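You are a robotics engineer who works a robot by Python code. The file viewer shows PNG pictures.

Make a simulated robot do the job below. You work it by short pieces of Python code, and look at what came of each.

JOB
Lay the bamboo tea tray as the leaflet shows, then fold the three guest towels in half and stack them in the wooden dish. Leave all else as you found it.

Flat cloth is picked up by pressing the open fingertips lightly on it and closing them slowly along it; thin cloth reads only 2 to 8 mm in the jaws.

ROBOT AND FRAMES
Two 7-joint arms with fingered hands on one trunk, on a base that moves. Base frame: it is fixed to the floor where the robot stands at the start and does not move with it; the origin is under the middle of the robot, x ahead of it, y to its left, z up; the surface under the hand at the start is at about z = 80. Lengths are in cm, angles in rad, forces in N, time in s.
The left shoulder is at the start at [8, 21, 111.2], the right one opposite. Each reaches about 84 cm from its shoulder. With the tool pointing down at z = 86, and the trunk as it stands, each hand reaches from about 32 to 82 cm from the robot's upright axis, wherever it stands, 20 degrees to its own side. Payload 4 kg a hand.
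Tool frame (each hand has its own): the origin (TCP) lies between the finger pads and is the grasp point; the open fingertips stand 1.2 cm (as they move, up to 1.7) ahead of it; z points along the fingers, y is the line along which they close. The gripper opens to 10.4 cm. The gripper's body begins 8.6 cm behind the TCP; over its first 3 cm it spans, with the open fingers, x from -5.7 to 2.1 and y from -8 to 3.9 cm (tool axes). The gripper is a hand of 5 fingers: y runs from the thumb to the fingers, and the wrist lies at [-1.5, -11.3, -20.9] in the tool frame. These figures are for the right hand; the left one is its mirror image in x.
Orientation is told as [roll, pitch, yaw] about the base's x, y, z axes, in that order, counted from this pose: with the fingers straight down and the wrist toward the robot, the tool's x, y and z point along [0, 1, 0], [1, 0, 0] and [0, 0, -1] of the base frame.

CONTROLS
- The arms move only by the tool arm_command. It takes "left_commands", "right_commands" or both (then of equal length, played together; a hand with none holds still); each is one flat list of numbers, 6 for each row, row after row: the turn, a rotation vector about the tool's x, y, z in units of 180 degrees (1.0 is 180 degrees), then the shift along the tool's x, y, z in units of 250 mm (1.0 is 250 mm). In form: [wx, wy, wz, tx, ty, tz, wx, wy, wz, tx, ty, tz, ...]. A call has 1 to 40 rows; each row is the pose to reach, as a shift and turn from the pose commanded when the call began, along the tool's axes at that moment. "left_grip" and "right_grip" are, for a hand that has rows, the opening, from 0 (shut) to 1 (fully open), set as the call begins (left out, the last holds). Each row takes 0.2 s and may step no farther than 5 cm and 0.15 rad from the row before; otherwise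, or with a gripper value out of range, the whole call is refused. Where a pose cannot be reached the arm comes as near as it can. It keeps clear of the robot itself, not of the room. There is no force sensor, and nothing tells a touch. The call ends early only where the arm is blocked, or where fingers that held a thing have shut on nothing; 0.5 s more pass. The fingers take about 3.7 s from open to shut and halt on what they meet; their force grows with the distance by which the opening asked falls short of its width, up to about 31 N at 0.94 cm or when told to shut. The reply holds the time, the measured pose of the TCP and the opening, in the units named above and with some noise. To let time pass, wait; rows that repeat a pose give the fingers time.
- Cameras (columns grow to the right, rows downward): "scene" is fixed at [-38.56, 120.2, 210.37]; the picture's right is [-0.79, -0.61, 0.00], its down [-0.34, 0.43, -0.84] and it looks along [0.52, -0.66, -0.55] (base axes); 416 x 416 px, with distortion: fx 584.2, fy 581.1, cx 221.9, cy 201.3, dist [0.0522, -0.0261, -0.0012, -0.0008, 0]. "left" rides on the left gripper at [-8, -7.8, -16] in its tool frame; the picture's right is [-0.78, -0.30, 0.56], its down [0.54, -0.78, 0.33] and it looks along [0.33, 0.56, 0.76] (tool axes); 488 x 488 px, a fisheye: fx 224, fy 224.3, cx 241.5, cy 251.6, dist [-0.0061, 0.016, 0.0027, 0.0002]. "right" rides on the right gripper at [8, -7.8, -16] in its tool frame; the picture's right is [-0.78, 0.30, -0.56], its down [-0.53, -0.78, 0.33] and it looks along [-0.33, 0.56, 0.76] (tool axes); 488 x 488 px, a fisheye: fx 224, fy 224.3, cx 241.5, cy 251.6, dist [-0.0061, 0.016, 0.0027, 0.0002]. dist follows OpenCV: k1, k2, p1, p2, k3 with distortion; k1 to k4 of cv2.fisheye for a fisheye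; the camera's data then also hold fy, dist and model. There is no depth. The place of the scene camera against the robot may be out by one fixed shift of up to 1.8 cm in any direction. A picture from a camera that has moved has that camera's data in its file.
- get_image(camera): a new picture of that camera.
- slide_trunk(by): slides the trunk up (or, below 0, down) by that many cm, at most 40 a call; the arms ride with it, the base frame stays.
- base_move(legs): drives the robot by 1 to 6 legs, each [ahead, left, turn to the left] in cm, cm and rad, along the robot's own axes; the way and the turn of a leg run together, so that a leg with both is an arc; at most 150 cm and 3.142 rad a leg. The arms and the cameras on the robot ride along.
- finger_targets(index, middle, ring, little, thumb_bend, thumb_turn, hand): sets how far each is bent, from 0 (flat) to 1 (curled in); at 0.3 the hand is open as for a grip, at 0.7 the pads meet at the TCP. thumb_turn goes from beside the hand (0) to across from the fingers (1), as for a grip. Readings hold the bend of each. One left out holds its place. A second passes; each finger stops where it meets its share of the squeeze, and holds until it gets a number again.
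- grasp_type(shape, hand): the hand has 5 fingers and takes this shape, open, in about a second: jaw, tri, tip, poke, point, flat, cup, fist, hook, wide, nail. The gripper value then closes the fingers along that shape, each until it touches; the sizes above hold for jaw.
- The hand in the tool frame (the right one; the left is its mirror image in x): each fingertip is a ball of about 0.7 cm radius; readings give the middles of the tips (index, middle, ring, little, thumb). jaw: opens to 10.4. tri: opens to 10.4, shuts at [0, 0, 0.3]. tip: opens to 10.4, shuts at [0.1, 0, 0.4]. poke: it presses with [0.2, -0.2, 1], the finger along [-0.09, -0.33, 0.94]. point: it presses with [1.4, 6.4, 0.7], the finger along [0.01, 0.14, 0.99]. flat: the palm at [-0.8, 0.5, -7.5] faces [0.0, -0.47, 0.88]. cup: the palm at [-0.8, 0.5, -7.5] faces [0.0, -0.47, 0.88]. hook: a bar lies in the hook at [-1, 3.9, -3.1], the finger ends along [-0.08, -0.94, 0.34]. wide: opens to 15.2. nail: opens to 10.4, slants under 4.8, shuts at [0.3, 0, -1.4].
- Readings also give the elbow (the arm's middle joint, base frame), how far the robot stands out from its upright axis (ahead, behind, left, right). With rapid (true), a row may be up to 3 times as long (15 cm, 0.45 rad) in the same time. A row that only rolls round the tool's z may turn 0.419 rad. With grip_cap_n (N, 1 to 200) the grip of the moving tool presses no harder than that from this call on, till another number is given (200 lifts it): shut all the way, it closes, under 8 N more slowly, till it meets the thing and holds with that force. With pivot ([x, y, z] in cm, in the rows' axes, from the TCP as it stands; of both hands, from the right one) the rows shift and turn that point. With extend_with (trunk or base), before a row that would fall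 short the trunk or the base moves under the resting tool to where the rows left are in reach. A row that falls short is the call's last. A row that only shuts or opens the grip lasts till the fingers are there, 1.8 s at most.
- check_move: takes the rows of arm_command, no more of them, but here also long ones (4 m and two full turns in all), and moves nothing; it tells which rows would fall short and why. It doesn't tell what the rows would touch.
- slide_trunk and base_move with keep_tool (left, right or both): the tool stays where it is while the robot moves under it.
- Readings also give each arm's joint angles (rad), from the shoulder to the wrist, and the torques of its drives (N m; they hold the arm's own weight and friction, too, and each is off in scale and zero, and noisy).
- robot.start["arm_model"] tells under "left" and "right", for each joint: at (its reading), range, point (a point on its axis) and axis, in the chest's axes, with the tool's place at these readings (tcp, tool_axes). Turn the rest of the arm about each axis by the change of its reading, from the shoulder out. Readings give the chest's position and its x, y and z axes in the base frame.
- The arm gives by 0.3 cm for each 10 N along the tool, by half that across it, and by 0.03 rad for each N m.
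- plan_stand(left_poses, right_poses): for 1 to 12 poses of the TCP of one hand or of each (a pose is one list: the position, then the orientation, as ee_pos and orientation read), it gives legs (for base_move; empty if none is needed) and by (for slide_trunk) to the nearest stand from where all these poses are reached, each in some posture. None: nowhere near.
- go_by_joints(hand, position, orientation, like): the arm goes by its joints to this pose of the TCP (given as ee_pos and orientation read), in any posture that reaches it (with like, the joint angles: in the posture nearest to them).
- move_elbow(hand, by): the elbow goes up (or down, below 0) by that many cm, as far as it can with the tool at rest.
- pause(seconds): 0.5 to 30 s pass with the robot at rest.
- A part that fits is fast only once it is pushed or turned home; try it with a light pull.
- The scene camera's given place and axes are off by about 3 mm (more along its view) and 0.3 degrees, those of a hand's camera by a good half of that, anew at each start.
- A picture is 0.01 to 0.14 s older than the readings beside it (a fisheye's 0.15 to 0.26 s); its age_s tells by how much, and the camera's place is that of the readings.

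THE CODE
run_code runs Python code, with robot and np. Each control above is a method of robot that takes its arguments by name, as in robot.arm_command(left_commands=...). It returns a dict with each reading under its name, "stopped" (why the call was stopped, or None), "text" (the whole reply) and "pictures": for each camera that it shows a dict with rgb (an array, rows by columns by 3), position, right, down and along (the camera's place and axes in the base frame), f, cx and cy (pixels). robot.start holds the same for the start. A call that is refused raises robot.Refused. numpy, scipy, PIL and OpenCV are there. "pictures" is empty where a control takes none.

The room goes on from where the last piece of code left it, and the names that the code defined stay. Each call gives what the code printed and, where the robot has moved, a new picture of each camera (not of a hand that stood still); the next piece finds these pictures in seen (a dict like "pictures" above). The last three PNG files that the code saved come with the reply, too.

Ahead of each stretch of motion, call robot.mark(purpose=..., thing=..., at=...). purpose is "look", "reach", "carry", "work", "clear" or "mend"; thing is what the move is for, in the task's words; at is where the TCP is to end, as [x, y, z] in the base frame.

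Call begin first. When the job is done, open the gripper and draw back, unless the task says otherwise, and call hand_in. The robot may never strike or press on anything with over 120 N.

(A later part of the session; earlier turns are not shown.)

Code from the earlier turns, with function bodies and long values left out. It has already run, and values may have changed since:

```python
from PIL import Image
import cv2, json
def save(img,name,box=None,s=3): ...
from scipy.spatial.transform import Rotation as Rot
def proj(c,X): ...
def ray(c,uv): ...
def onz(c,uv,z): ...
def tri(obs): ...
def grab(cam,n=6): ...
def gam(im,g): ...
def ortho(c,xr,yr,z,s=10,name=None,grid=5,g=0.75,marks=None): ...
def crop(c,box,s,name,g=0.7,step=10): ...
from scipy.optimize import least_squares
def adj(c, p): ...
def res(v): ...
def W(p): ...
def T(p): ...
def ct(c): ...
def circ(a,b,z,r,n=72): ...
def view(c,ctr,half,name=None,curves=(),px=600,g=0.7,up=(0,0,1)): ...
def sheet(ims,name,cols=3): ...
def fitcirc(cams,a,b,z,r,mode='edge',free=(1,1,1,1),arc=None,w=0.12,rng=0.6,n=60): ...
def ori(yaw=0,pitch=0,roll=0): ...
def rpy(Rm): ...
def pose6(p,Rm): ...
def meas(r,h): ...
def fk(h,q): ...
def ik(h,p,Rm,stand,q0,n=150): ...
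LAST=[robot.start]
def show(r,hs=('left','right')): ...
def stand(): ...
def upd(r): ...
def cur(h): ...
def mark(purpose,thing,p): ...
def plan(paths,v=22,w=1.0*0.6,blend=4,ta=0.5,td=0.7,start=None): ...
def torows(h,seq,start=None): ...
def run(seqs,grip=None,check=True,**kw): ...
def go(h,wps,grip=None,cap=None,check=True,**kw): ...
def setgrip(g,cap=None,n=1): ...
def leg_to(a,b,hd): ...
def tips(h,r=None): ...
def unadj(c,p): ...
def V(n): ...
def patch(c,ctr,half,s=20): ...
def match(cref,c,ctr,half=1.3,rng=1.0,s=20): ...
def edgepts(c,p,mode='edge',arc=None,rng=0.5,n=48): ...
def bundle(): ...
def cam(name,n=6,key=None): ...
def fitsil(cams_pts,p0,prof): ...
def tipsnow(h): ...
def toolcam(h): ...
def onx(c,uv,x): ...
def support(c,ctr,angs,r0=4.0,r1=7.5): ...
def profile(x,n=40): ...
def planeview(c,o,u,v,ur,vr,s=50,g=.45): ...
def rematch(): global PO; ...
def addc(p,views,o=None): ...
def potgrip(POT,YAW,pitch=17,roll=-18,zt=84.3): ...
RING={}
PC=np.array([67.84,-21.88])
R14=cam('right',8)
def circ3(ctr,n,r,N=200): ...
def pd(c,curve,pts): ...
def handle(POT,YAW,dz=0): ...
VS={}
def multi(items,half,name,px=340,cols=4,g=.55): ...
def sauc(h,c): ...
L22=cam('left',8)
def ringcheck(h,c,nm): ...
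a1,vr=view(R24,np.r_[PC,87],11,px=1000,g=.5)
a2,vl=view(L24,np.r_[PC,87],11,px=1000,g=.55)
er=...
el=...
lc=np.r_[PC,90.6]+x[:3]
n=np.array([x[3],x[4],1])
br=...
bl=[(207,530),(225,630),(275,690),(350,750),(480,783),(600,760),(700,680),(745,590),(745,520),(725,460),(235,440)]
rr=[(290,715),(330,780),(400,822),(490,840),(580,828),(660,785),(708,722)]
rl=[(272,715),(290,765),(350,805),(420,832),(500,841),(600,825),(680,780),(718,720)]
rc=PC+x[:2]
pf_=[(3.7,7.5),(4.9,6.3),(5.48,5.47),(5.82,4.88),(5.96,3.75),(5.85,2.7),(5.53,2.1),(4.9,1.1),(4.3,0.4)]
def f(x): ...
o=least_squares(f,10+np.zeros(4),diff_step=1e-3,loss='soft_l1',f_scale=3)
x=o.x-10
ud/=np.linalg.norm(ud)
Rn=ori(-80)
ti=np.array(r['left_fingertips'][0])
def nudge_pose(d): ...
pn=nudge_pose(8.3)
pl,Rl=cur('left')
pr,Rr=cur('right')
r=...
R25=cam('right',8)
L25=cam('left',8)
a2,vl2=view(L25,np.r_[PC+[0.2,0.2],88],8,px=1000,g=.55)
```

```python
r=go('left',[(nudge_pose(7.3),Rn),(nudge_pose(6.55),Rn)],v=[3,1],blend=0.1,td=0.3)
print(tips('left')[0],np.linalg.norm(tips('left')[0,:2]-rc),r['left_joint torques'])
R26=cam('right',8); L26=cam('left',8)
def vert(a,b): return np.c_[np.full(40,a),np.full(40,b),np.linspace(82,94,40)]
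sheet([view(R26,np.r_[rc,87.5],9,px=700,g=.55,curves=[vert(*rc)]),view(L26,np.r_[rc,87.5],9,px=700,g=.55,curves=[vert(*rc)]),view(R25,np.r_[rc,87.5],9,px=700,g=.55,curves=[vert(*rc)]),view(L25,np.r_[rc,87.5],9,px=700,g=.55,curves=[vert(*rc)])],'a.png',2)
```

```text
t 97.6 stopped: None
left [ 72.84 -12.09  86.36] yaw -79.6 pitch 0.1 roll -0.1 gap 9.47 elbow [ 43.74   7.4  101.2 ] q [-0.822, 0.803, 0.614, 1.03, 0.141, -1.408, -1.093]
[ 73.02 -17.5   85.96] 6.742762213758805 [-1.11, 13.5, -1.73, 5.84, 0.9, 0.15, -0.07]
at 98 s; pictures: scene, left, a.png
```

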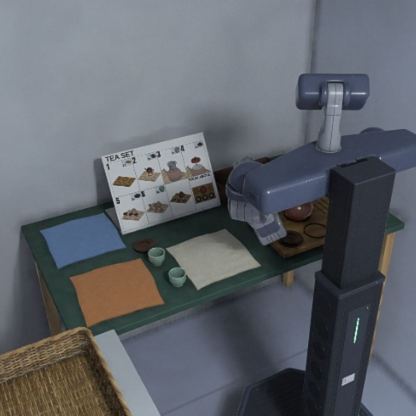

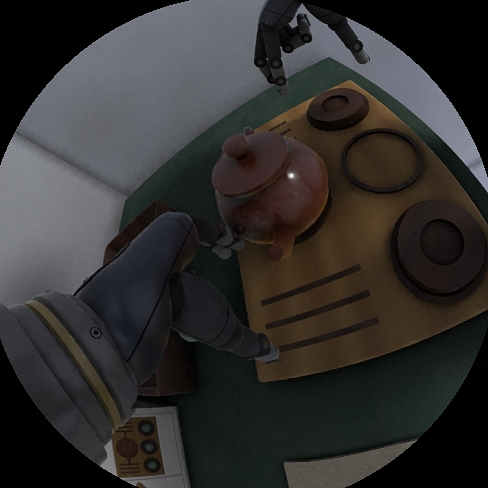

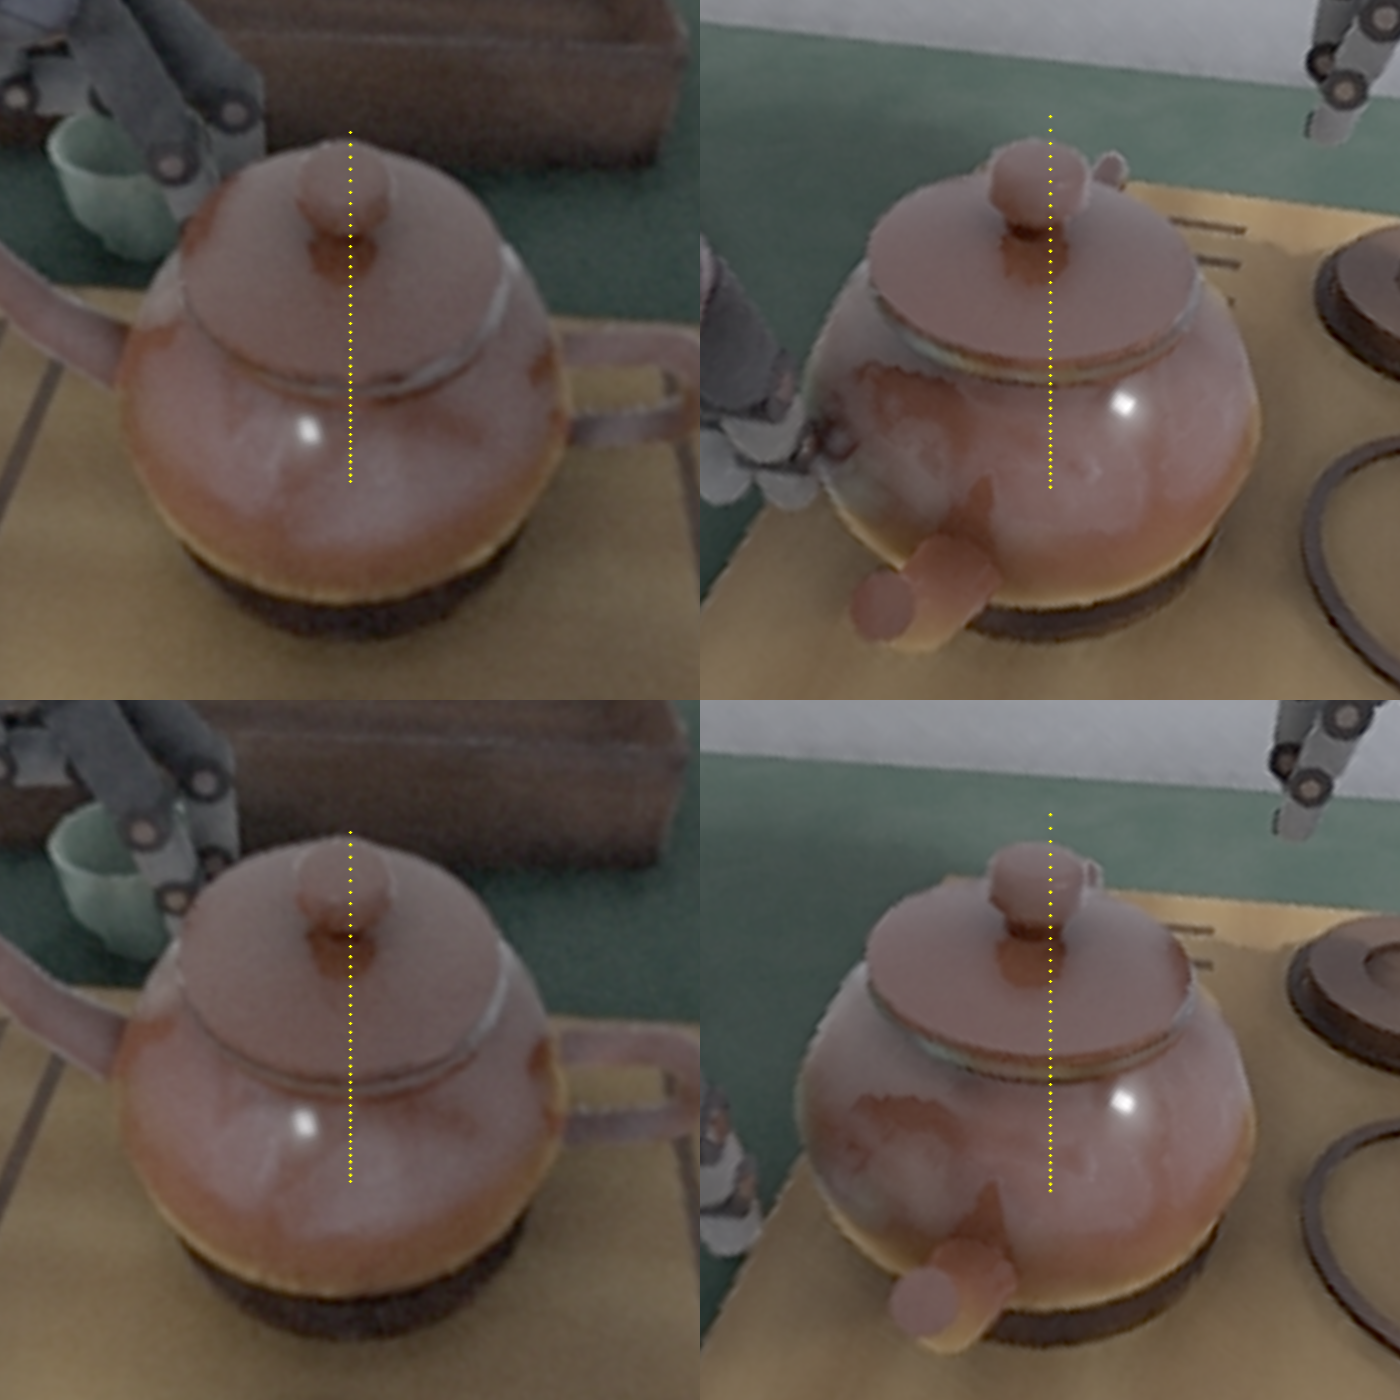

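```python
def rel(h,d,n=4,grip=None,cap=None):
    p,Rm=cur(h); rows=[]
    for i in range(1,n+1): rows+=[0,0,0]+[float(x) for x in Rm.T@np.asarray(d,float)*i/n/25]
    a={h+'_commands':rows}
    if grip is not None: a[h+'_grip']=grip
    if cap is not None: a['grip_cap_n']=cap
    r=upd(robot.arm_command(**a)); show(r,(h,)); return r
r=rel('left',[-0.45,-0.24,0],4)
print(tips('left')[0],np.linalg.norm(tips('left')[0,:2]-rc),r['left_joint torques'])
R27=cam('right',8); L27=cam('left',8)
sheet([view(R27,np.r_[rc,87.5],9,px=700,g=.55,curves=[vert(*rc)]),view(L27,np.r_[rc,87.5],9,px=700,g=.55,curves=[vert(*rc)])],'a.png',2)
```

```text
t 98.9 stopped: None
left [ 72.37 -12.32  86.36] yaw -79.6 pitch 0.1 roll -0.1 gap 9.6 elbow [ 43.38   7.47 101.  ] q [-0.838, 0.792, 0.613, 1.047, 0.143, -1.41, -1.082]
[ 72.52 -17.63  85.89] 6.280108195613184 [-1.75, 13.19, -1.82, 5.65, 1.06, 0.23, -0.05]
at 99 s; pictures: scene, left, a.png
```

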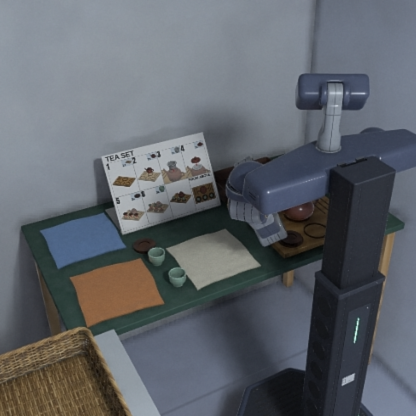

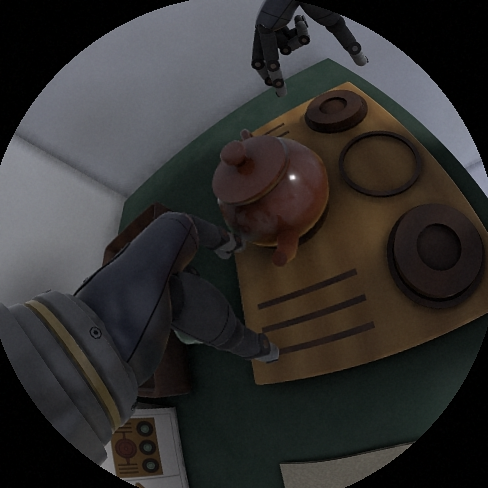

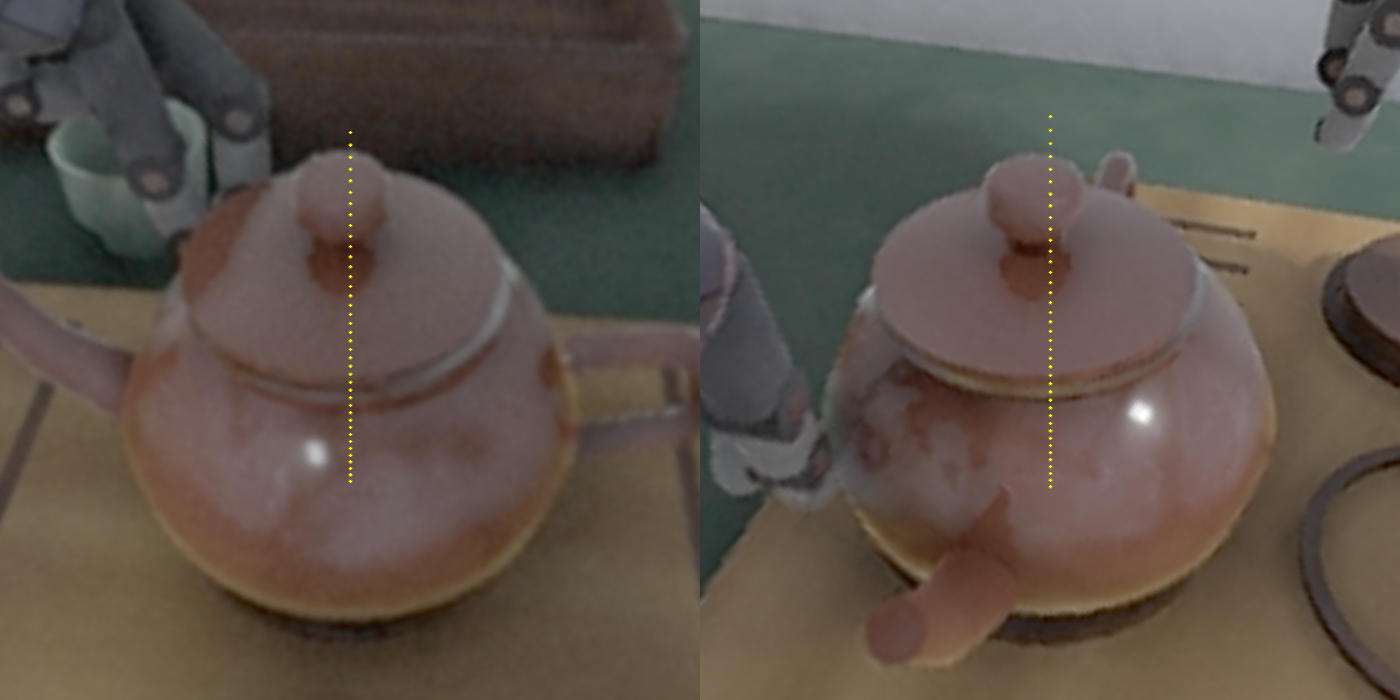

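```python
camsB=[V('L21'),L22,V('R0'),V('S0')]
s3=fitcirc([V('L21'),L22,V('S0')],79.8,37,81.3,2.0,free=(1,1,0,0),rng=0.6); print('s3',s3)
c2=fitcirc([V('L21'),L22,V('S0'),V('R0')],69.3,36.0,85.0,2.85,'light',rng=0.6); print('c2',c2)
S3=s3[0][:2]; Rl=ori(-45)
p,Rm=cur('left')
mark('reach','saucer',np.r_[S3,81.45])
r=go('left',[(p+[1.5,1.5,1],Rm),(p+[1.5,6,9],Rm),(np.r_[S3+[-2,-5],94],Rl),(np.r_[S3,87.5],Rl)],v=[8,20,24,14],blend=4)
L28=cam('left',8,'L28'); R28=cam('right',8)
q=fitcirc([L28],*S3,81.3,2.01,free=(1,1,0,0),rng=0.6); print(q)
sheet([view(L28,np.r_[S3,81],7,px=700,g=.55,curves=[circ(*q[0][:3],4.0),circ(*q[0][:3],2.02,36)]),view(R28,np.r_[rc,87.5],10,px=700,g=.55,curves=[vert(*rc)])],'a.png',2)
```

```text
s3 (array([79.85, 36.93, 81.3 ,  2.  ]), 0.066, 180)
c2 (array([69.35, 36.58, 84.47,  2.77]), 0.06, 221)
t 103.5 stopped: None
left [80.09 36.8  87.62] yaw -45.4 pitch -0.2 roll 0.1 gap 9.44 elbow [ 52.81  24.27 102.9 ] q [0.115, 0.873, 0.791, 1.04, 0.066, -1.681, -1.491]
(array([80.15, 36.8 , 81.3 ,  2.01]), 0.028, 60)
at 104 s; pictures: scene, left, a.png
```

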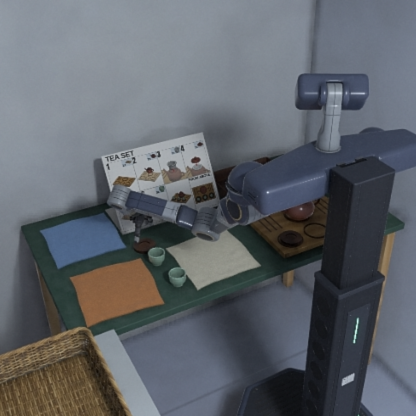

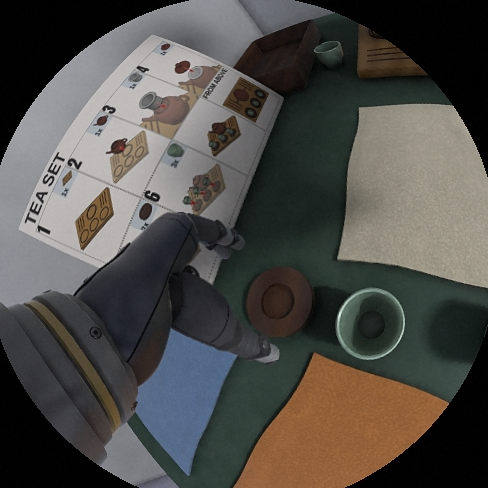

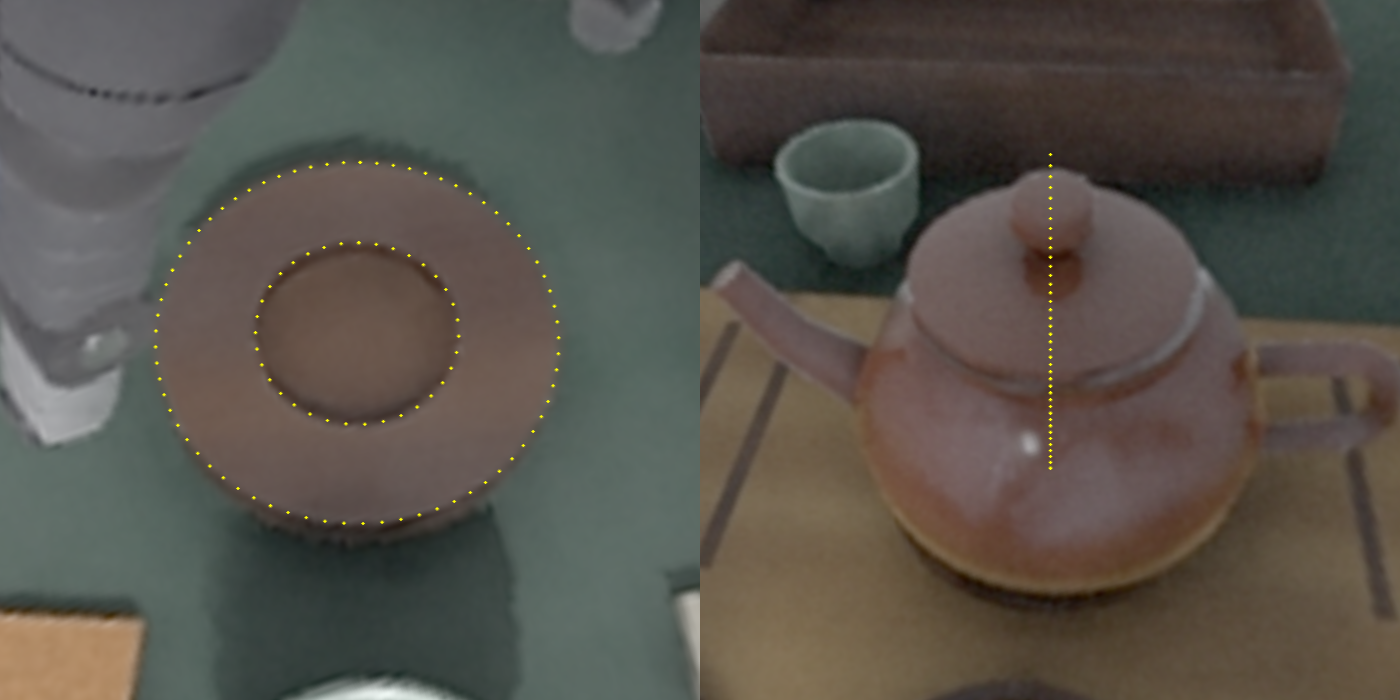

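```python
S3=q[0][:2].copy()
r=go('left',[(np.r_[S3,84.5],Rl),(np.r_[S3,81.45],Rl)],v=7,blend=1.5)
r=setgrip({'left':6.8/10.4},cap=10); print(tips('left')[[0,1,4]])
def ikpath(h,wps,st=None,q=None):
    q=np.array(q if q is not None else LAST[0][h+'_joint angles']); st=st or stand(); p0,R0_=cur(h)
    for p,Rm in wps:
        for t in np.linspace(0,1,8)[1:]:
            q,e,el,wr=ik(h,p0+(np.array(p)-p0)*t,Rot.from_rotvec(Rot.from_matrix(Rm@R0_.T).as_rotvec()*t).as_matrix()@R0_,st,q)
        p0,R0_=np.array(p,float),Rm; print(h,p0,'err',e,'q',q,'elbow',el,'wrist',wr)
ikpath('right',[((72,-45,96),ori(0)),((81.7,-12,95),ori(10)),((81.7,-12,84),ori(10)),((70,-25,100),ori(0)),((55.6,-33.3,87),ori(-15))])
ikpath('left',[((78,34,90),Rl),((55.7,-10,89),ori(-50)),((55.67,-21.8,84),ori(-50))])
print(fitcirc([L28,V('L21'),L22],69.3,36.3,84.6,2.85,'light',rng=0.6), fitcirc([L28],69.3,36.3,84.6,3.0,free=(1,1,0,1),rng=0.25))
```

```text
t 105.5 stopped: None
left [80.21 36.84 81.43] yaw -44.9 pitch 0.2 roll 0.1 gap 9.44 elbow [ 51.49  24.79 101.6 ] q [0.147, 0.812, 0.801, 0.904, 0.103, -1.518, -1.557]
t 106.6 stopped: None
left [80.19 36.82 81.49] yaw -44.9 pitch 0.3 roll 0.1 gap 7.62 elbow [ 51.49  24.79 101.6 ] q [0.145, 0.812, 0.801, 0.908, 0.105, -1.52, -1.557]
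[[82.67 33.12 81.16]
 [83.94 34.3  81.16]
 [77.15 39.89 81.07]]
right [ 72. -45.  96.] err 0.0 q [ 1.09  0.74 -0.52  1.47  0.68 -1.52 -0.4 ] elbow [ 38.13 -35.89 100.08] wrist [ 60.66 -46.5  116.93]
right [ 81.7 -12.   95. ] err 0.0 q [ 0.42  0.77 -0.75  1.49  0.4  -1.41  0.25] elbow [ 47.9  -27.89 100.92] wrist [ 70.79 -15.44 115.93]
right [ 81.7 -12.   84. ] err 0.0 q [ 0.44  0.6  -0.82  1.33  0.3  -1.12  0.21] elbow [ 43.81 -26.62  97.79] wrist [ 70.79 -15.44 104.93]
right [ 70. -25. 100.] err 0.0 q [ 0.82  0.6  -0.66  1.98  0.43 -1.76  0.12] elbow [ 40.04 -30.83  97.72] wrist [ 58.65 -26.5  120.93]
right [ 55.6 -33.3  87. ] err 0.0 q [ 1.33 -0.22 -0.5   2.16  0.25 -1.43 -0.57] elbow [ 27.31 -11.    94.39] wrist [ 44.25 -31.81 107.93]
left [78. 34. 90.] err 0.0 q [ 0.02  0.83  0.79  1.21  0.09 -1.76 -1.41] elbow [ 51.24  22.34 101.9 ] wrist [ 71.04  43.08 110.93]
left [ 55.7 -10.   89. ] err 0.0 q [-1.38  0.29  0.58  1.83 -0.09 -1.42 -0.13] elbow [30.35 16.43 94.01] wrist [ 49.56  -0.35 109.92]
left [ 55.67 -21.8   84.  ] err 0.0 q [-1.42  0.52  0.51  1.34 -0.27 -1.15  0.03] elbow [31.23 10.1  96.31] wrist [ 49.53 -12.15 104.92]
(array([69.44, 36.32, 84.66,  2.77]), 0.065, 173) (array([69.73, 36.35, 84.6 ,  2.87]), 0.023, 60)
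at 107 s; pictures: scene, left
```

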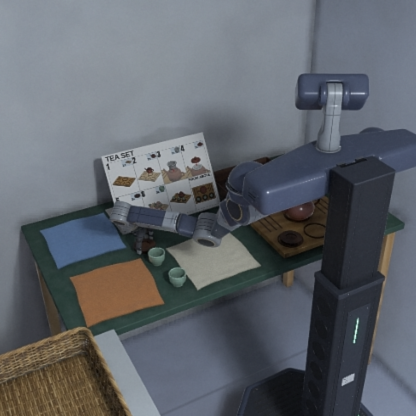

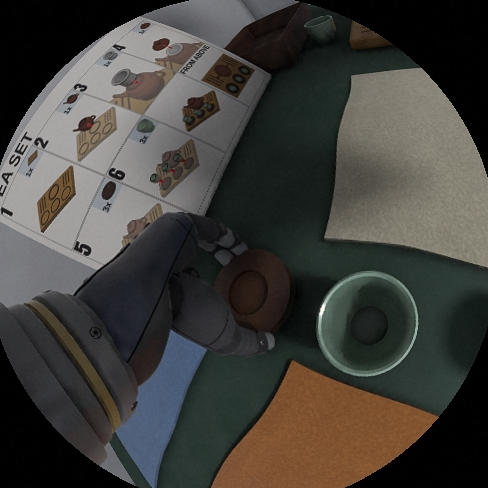

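```python
L29=cam('left',6,'L29')
Rl2=ori(-55); pl_=np.r_[RING['M'][:2],85.0]
mark('carry','saucer',pl_-[0,0,1.2])
p,Rm=cur('left'); pr,Rr=cur('right')
r=run(plan({'left':[(p+[0,-1,8.5],Rm),(np.r_[55,-7,89.5],Rl2),(pl_+[0,0,2.5],Rl2),(pl_,Rl2)],
 'right':[(pr+[2,-5,5],Rr),(np.r_[72,-44,96],ori(0)),(np.r_[72,-44,96],ori(0)),(np.r_[72,-44,96],ori(0))]},v=[16,24,16,8],blend=4)); show(r)
L30=cam('left',8); R30=cam('right',8)
sheet([ringcheck('left',L30,'M'),view(L30,np.r_[rc,87.5],10,px=700,g=.55,curves=[vert(*rc)]),view(R30,np.r_[rc,87.5],10,px=700,g=.55,curves=[vert(*rc)]),view(R30,np.r_[RING['M'][:2]+[0,-4],83],12,px=700,g=.55)],'a.png',2)
```

```text
t 112.2 stopped: None
left [ 55.7  -21.78  84.99] yaw -54.8 pitch -0.1 roll -0.1 gap 7.49 elbow [31.76 10.19 96.2 ] q [-1.414, 0.508, 0.522, 1.398, -0.204, -1.194, -0.079]
right [ 72.06 -44.    95.94] yaw 0.2 pitch -0.1 roll -0.3 gap 9.47 elbow [ 38.44 -35.16  99.3 ] q [1.075, 0.705, -0.511, 1.538, 0.653, -1.545, -0.387]
left tcp [ 55.7  -21.78  84.99] saucer seen [ 55.72 -21.67  84.79   2.01] ring (array([ 56.1 , -21.64,  82.45,   4.45]), 0.031, 14) [ 55.67 -21.82  82.19   4.43]
at 112 s; pictures: scene, right, left, a.png
```

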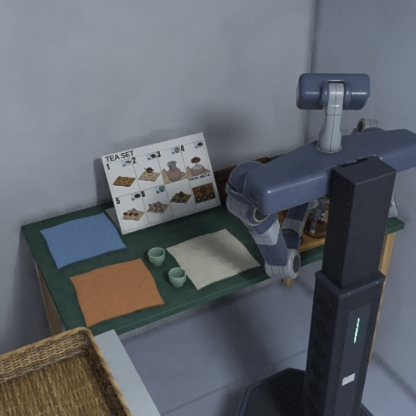

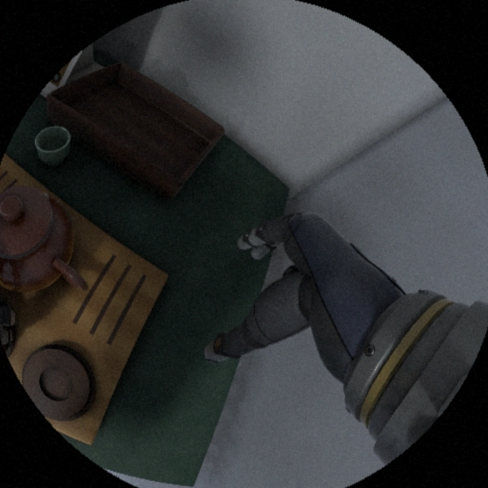

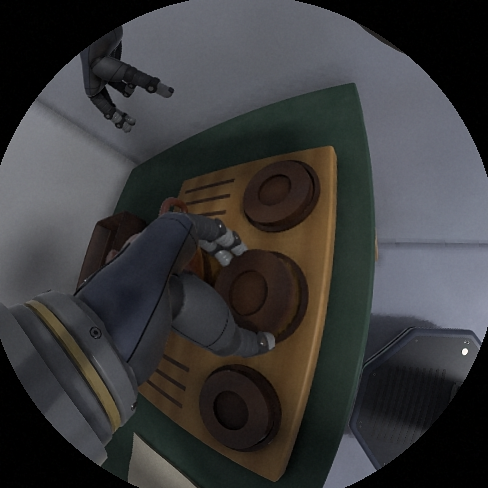

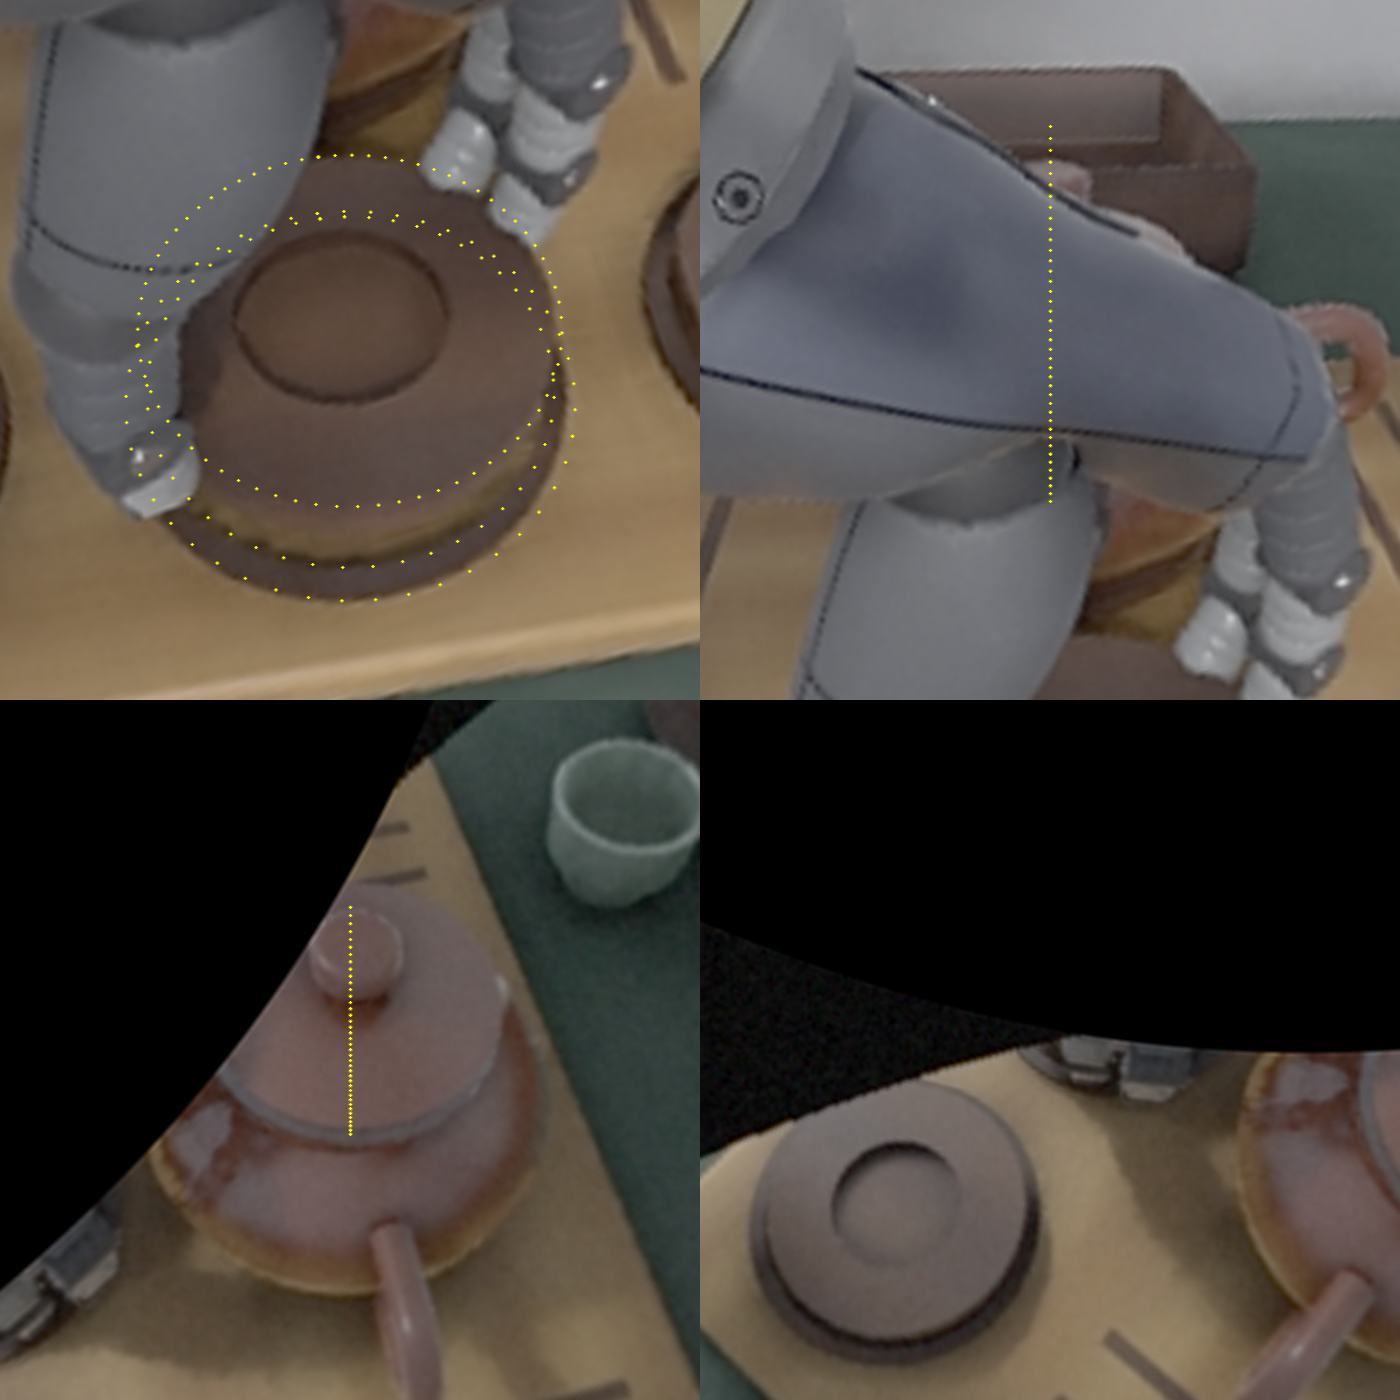

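```python
c1=fitcirc([V('L17'),R28,R30,R14,V('L16')],81.6,-12.0,84.7,2.8,'light',rng=0.5); print('c1',c1)
c3=fitcirc([V('S0'),V('R0'),V('L1'),V('L16')],55.6,35.0,84.7,2.8,'light',rng=0.7,free=(1,1,0,0)); print('c3',c3)
r=go('left',[(np.r_[RING['M'][:2]+[0,-0.02],83.78],Rl2)],v=3)
mark('clear','saucer',(55.7,-21.8,90))
r=setgrip({'left':9.3/10.4})
C1=c1[0][:2].copy(); C3=c3[0][:2].copy()
Rl=ori(-20); Rr1=ori(10)
ikpath('left',[((55,-15,92),Rl2),(np.r_[C3,90],Rl),(np.r_[C3,83.8],Rl)])
```

```text
c1 (array([ 81.26, -12.15,  84.63,   2.73]), 0.048, 299)
c3 (array([55.7 , 34.84, 84.7 ,  2.8 ]), 0.107, 219)
t 113.6 stopped: None
left [ 55.63 -21.82  83.79] yaw -55.3 pitch -0.2 roll -0.1 gap 7.49 elbow [31.73 10.51 96.  ] q [-1.41, 0.494, 0.52, 1.374, -0.194, -1.161, -0.082]
t 115.1 stopped: None
left [ 55.59 -21.83  83.78] yaw -55.4 pitch -0.2 roll -0.1 gap 9.47 elbow [31.73 10.51 96.  ] q [-1.412, 0.494, 0.52, 1.372, -0.194, -1.161, -0.082]
left [ 55. -15.  92.] err 0.0 q [-1.39  0.46  0.54  1.73 -0.15 -1.48 -0.18] elbow [31.33 11.5  95.66] wrist [ 49.72  -4.85 112.92]
left [55.7  34.84 90.  ] err 0.0 q [-0.93 -0.55  1.44  2.12  0.94 -1.42 -0.54] elbow [19.02 34.95 97.78] wrist [ 45.55  40.13 110.92]
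left [55.7  34.84 83.8 ] err 0.0 q [-0.75 -0.53  1.18  1.99  0.88 -1.23 -0.67] elbow [17.23 32.87 97.76] wrist [ 45.56  40.13 104.72]
at 115 s; pictures: scene, left
```

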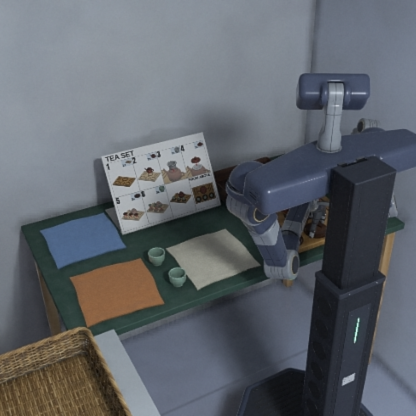

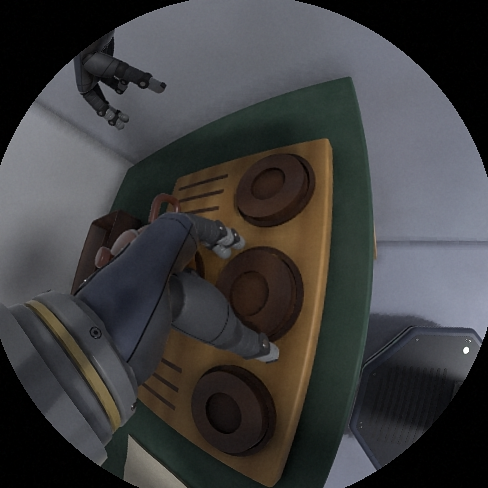

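```python
multi([('L17',V('L17'),(97,-18,83)),('R30',R30,(97,-18,83)),('L16',V('L16'),(97,-18,83)),('R1',V('R1'),(97,-18,83))],22,'a.png',px=700,cols=2,g=.5)
```

```text
at 115 s; pictures: a.png
```

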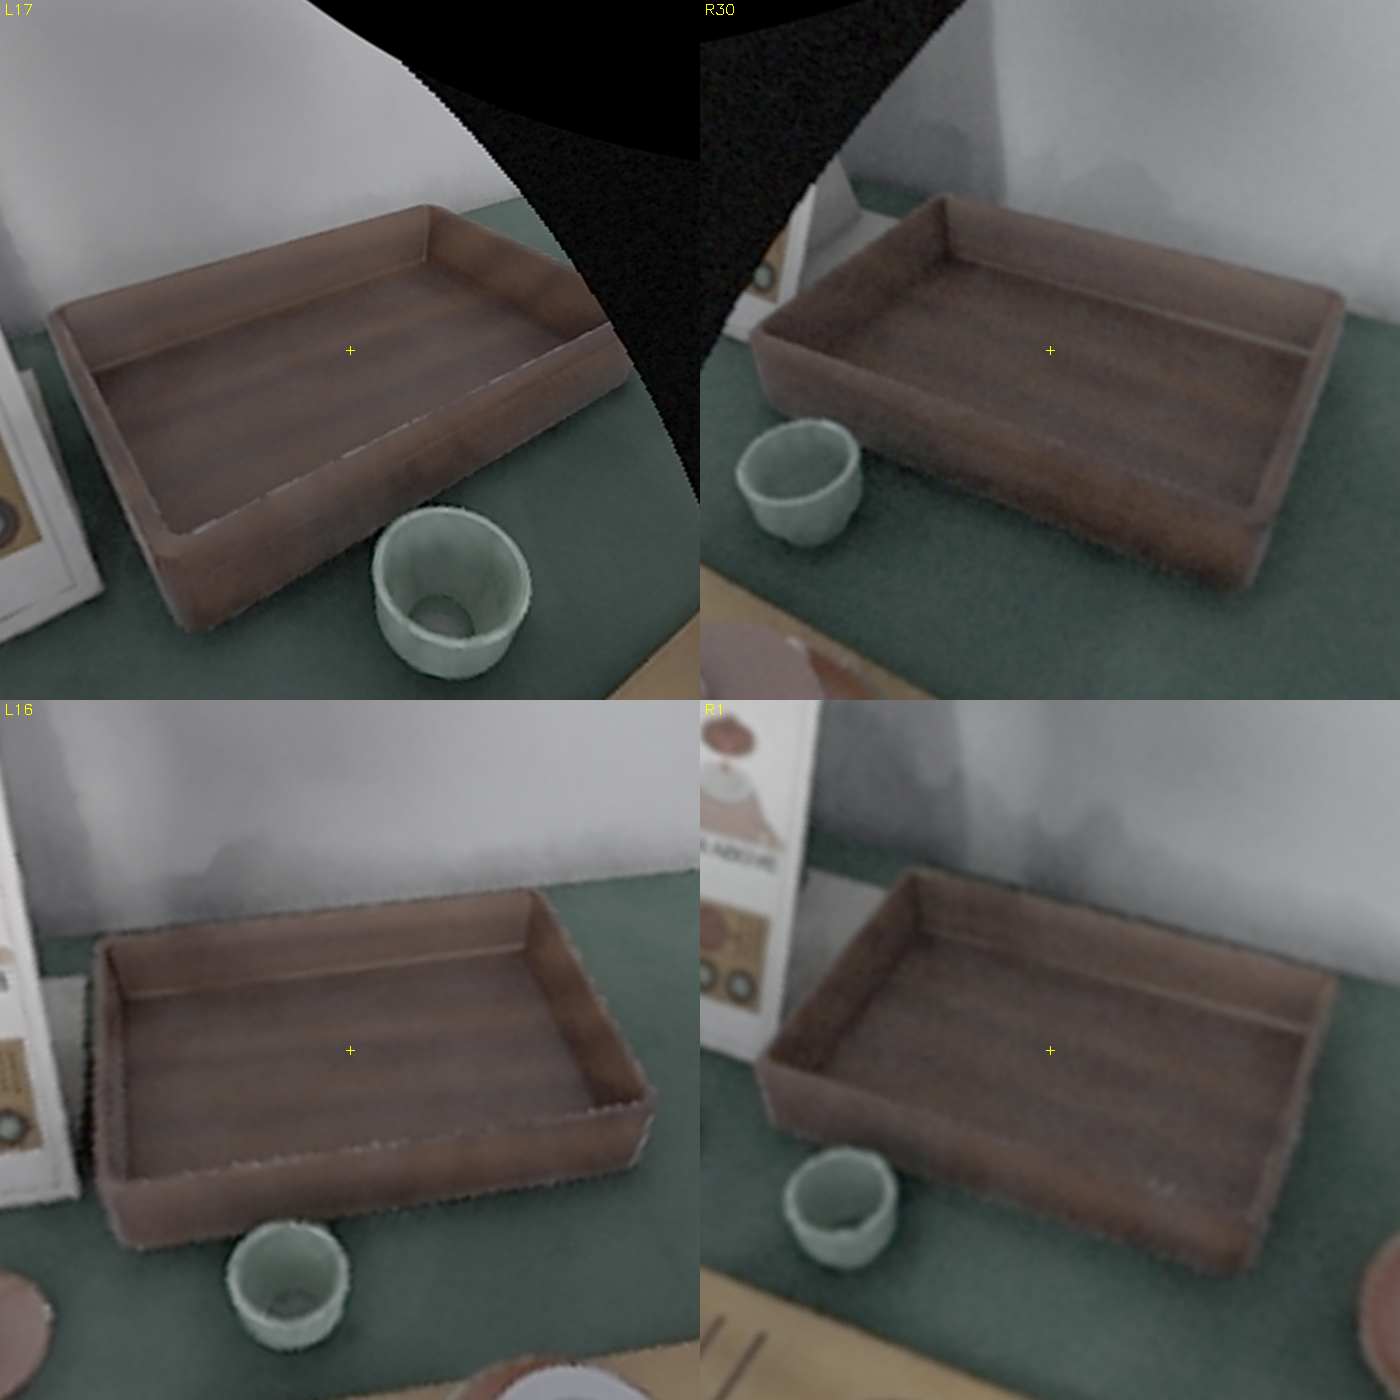

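```python
K=['L17','R30','L16','R1']
for nm,pp in {'top in far L':[(66,318),(246,205),(108,248),(215,180)],'top in far R':[(428,212),(628,303),(531,197),(622,287)],'top in near L':[(178,535),(66,331),(114,481),(68,358)],'top in near R':[None,(555,510),(643,398),(550,520)],
 'floor far L':[(95,373),(246,258),(124,297),(217,233)],'floor far R':[(426,261),(610,353),(523,246),(607,332)]}.items():
    print(nm,tri([(VS[k],u) for k,u in zip(K,pp) if u]))
Rl=ori(-20); Rr1=ori(45)
ikpath('right',[((80,-30,99),ori(25)),(np.r_[C1,90],Rr1),(np.r_[C1,83.8],Rr1)])
p,Rm=cur('left'); pr,Rr=cur('right')
mark('reach','cups',np.r_[C3,83.8])
r=run(plan({'left':[(p+[-0.5,0,9],Rm),(np.r_[54,8,94],ori(-35)),(np.r_[C3+[0,-3],93],Rl),(np.r_[C3,89],Rl)],
 'right':[(pr+[1,1,1],Rr),(np.r_[80,-32,99],ori(20)),(np.r_[C1+[0,-1],96],Rr1),(np.r_[C1,89],Rr1)]},v=[14,24,24,12],blend=4),{'left':7.8/10.4,'right':7.6/10.4}); show(r)
L31=cam('left',8); R31=cam('right',8)
q3=fitcirc([L31],*C3,84.65,2.75,'light',free=(1,1,0,1),rng=0.5); q1=fitcirc([R31],*C1,84.65,2.75,'light',free=(1,1,0,1),rng=0.5); print(q3,q1)
sheet([view(L31,np.r_[C3,83],6,px=700,g=.6,curves=[circ(*q3[0],36)]),view(R31,np.r_[C1,83],6,px=700,g=.6,curves=[circ(*q1[0],36)])],'a.png',2)
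```

```text
top in far L (array([106.72,  -3.6 ,  85.21]), [0.12, 0.04, 0.19, 0.09])
top in far R (array([106.96, -32.56,  85.35]), [0.15, 0.07, 0.11, 0.19])
top in near L (array([87.58, -3.94, 85.67]), [0.1, 0.09, 0.15, 0.07])
top in near R (array([ 87.94, -33.22,  85.6 ]), [0.16, 0.16, 0.3])
floor far L (array([105.59,  -4.03,  81.43]), [0.18, 0.22, 0.36, 0.16])
floor far R (array([106.61, -32.36,  81.28]), [0.15, 0.16, 0.11, 0.04])
right [ 80. -30.  99.] err 0.0 q [ 0.77  0.89 -0.58  1.37  0.83 -1.53 -0.45] elbow [ 45.45 -34.79 103.14] wrist [ 70.35 -36.15 119.93]
right [ 81.26 -12.15  90.  ] err 0.0 q [ 0.48  0.76 -0.72  1.27  0.83 -1.3  -0.54] elbow [ 47.08 -28.84 100.69] wrist [ 74.3  -21.23 110.93]
right [ 81.26 -12.15  83.8 ] err 0.0 q [ 0.47  0.69 -0.74  1.16  0.82 -1.16 -0.64] elbow [ 45.51 -27.93  99.23] wrist [ 74.3  -21.23 104.73]
t 120.0 stopped: None
left [55.57 34.82 88.98] yaw -20.1 pitch 0.3 roll 0.1 gap 7.52 elbow [18.43 33.31 97.8 ] q [-0.808, -0.539, 1.351, 2.119, 0.941, -1.391, -0.604]
right [ 81.32 -12.05  89.19] yaw 44.9 pitch 0.1 roll 0.3 gap 7.75 elbow [ 46.9  -29.01 100.2 ] q [0.492, 0.74, -0.738, 1.293, 0.824, -1.29, -0.536]
(array([55.96, 34.81, 84.65,  2.75]), 0.017, 60) (array([ 81.37, -12.36,  84.65,   2.73]), 0.018, 60)
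at 120 s; pictures: scene, right, left, a.png
```

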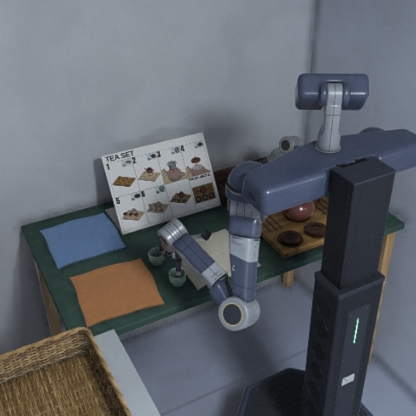

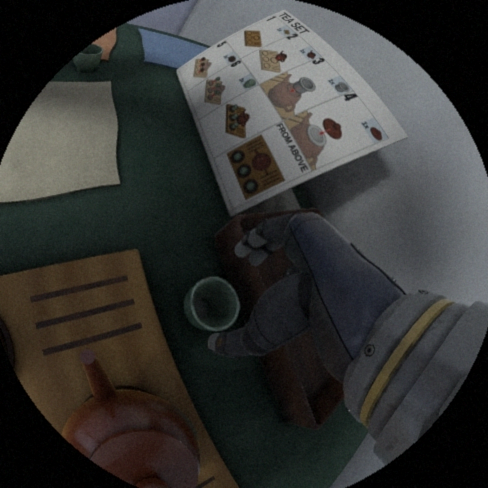

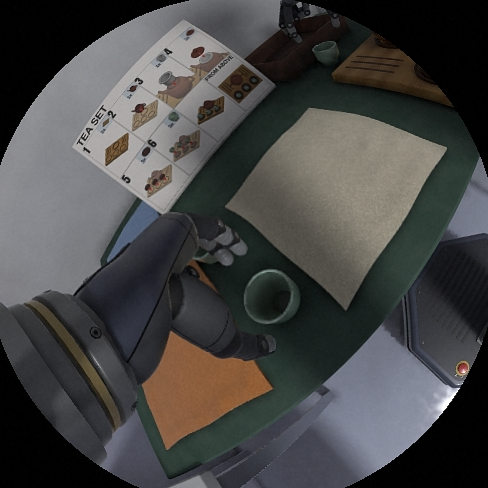

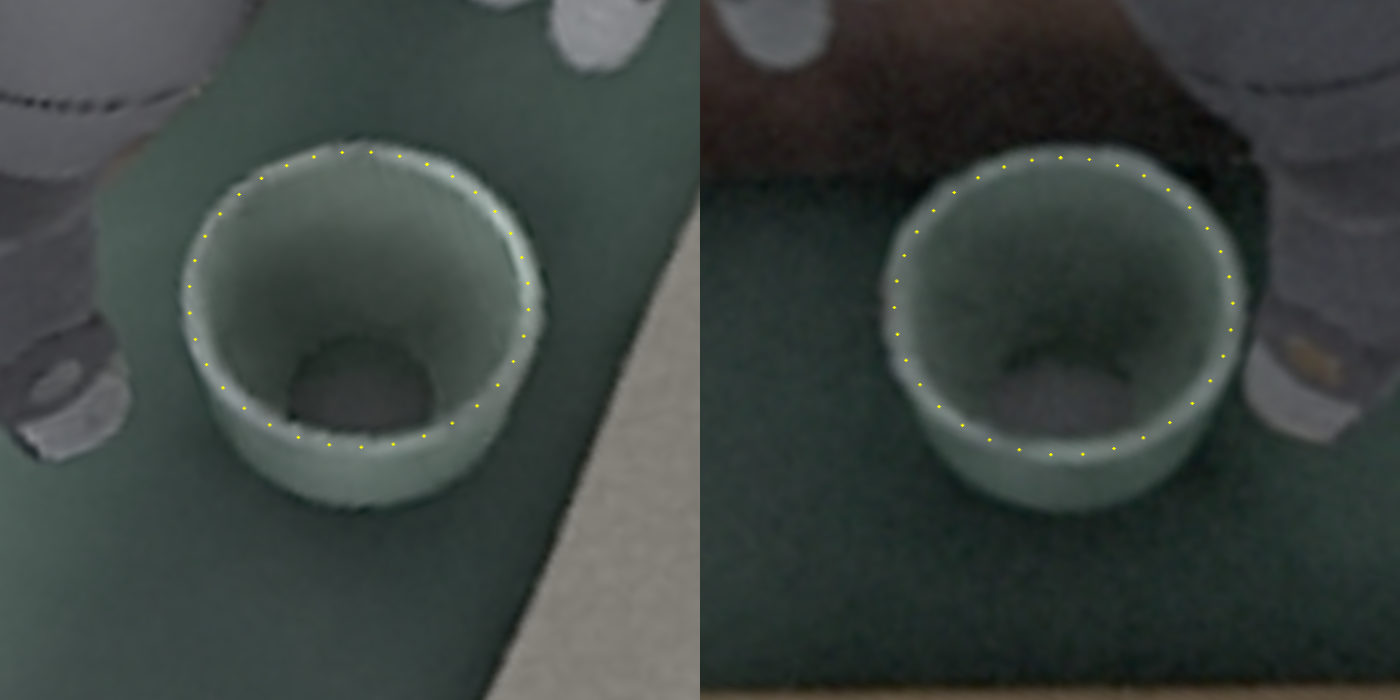

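```python
C3=np.array([55.93,34.81]); C1=np.array([81.35,-12.3]); zg=83.9
r=run(plan({'right':[(np.r_[C1,86.5],Rr1),(np.r_[C1,zg],Rr1)],'left':[(np.r_[C3,86.5],Rl),(np.r_[C3,zg],Rl)]},v=7,blend=1.2)); show(r)
r=setgrip({'left':4.4/10.4,'right':4.4/10.4},cap=9)
print(r['left_fingertips'],r['right_fingertips'])
G={h:cur(h) for h in ('left','right')}
mark('carry','cups',(55.63,-33.3,87))
r=run(plan({h:[(G[h][0]+[0,0,3],G[h][1])] for h in G},v=8)); show(r)
def cupin(h,c):
    p,Rm=cur(h); c0=p+Rm@np.array([0,0.05,-0.75]); q=fitcirc([c],*c0,2.74,'light',free=(1,1,0,0),rng=0.4); print(h,c0,q,Rm.T@(q[0][:3]-p))
    return view(c,c0,5,px=700,g=.55,curves=[circ(*c0,2.74,36)])
R32=cam('right',8); L32=cam('left',8)
sheet([cupin('left',L32),cupin('right',R32)],'a.png',2)
```

```text
t 121.7 stopped: None
left [55.88 34.79 83.89] yaw -19.6 pitch 0.2 roll 0.1 gap 7.52 elbow [17.28 31.94 97.9 ] q [-0.691, -0.532, 1.152, 2.004, 0.89, -1.227, -0.686]
right [ 81.31 -12.39  83.91] yaw 45.0 pitch 0.3 roll -0.2 gap 7.75 elbow [ 45.38 -28.26  98.8 ] q [0.492, 0.667, -0.747, 1.204, 0.806, -1.169, -0.635]
t 123.2 stopped: None
left [55.9  34.79 83.89] yaw -19.6 pitch 0.2 roll 0.1 gap 4.88 elbow [17.28 31.94 97.9 ] q [-0.691, -0.532, 1.152, 2.004, 0.89, -1.227, -0.686]
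right [ 81.35 -12.4   83.89] yaw 44.9 pitch 0.2 roll -0.2 gap 4.75 elbow [ 45.38 -28.26  98.8 ] q [0.492, 0.667, -0.747, 1.204, 0.805, -1.169, -0.634]
[[-0.91, 3.1, 0.49], [0.93, 3.1, 0.44], [2.48, -0.75, -6.11], [3.63, -0.73, -6.66], [0.05, -3.27, 0.25]] [[0.85, 3.0, 0.51], [-0.88, 3.04, 0.41], [-2.44, -0.75, -6.14], [-3.61, -0.84, -6.67], [0.01, -3.38, 0.31]]
t 124.7 stopped: None
left [55.96 34.79 86.86] yaw -19.6 pitch 0.2 roll 0.1 gap 4.88 elbow [18.25 32.47 97.6 ] q [-0.759, -0.52, 1.269, 2.07, 0.902, -1.332, -0.637]
right [ 81.36 -12.38  86.9 ] yaw 44.9 pitch 0.3 roll -0.2 gap 4.75 elbow [ 46.07 -28.61  99.4 ] q [0.492, 0.702, -0.733, 1.262, 0.805, -1.241, -0.585]
left [56.01 34.78 87.61] (array([55.69, 34.97, 87.61,  2.74]), 0.027, 45) [ 0.07 -0.31 -0.75]
right [ 81.39 -12.34  87.65] (array([ 81.21, -12.41,  87.65,   2.74]), 0.027, 49) [ 0.08 -0.13 -0.75]
at 125 s; pictures: scene, right, left, a.png
```

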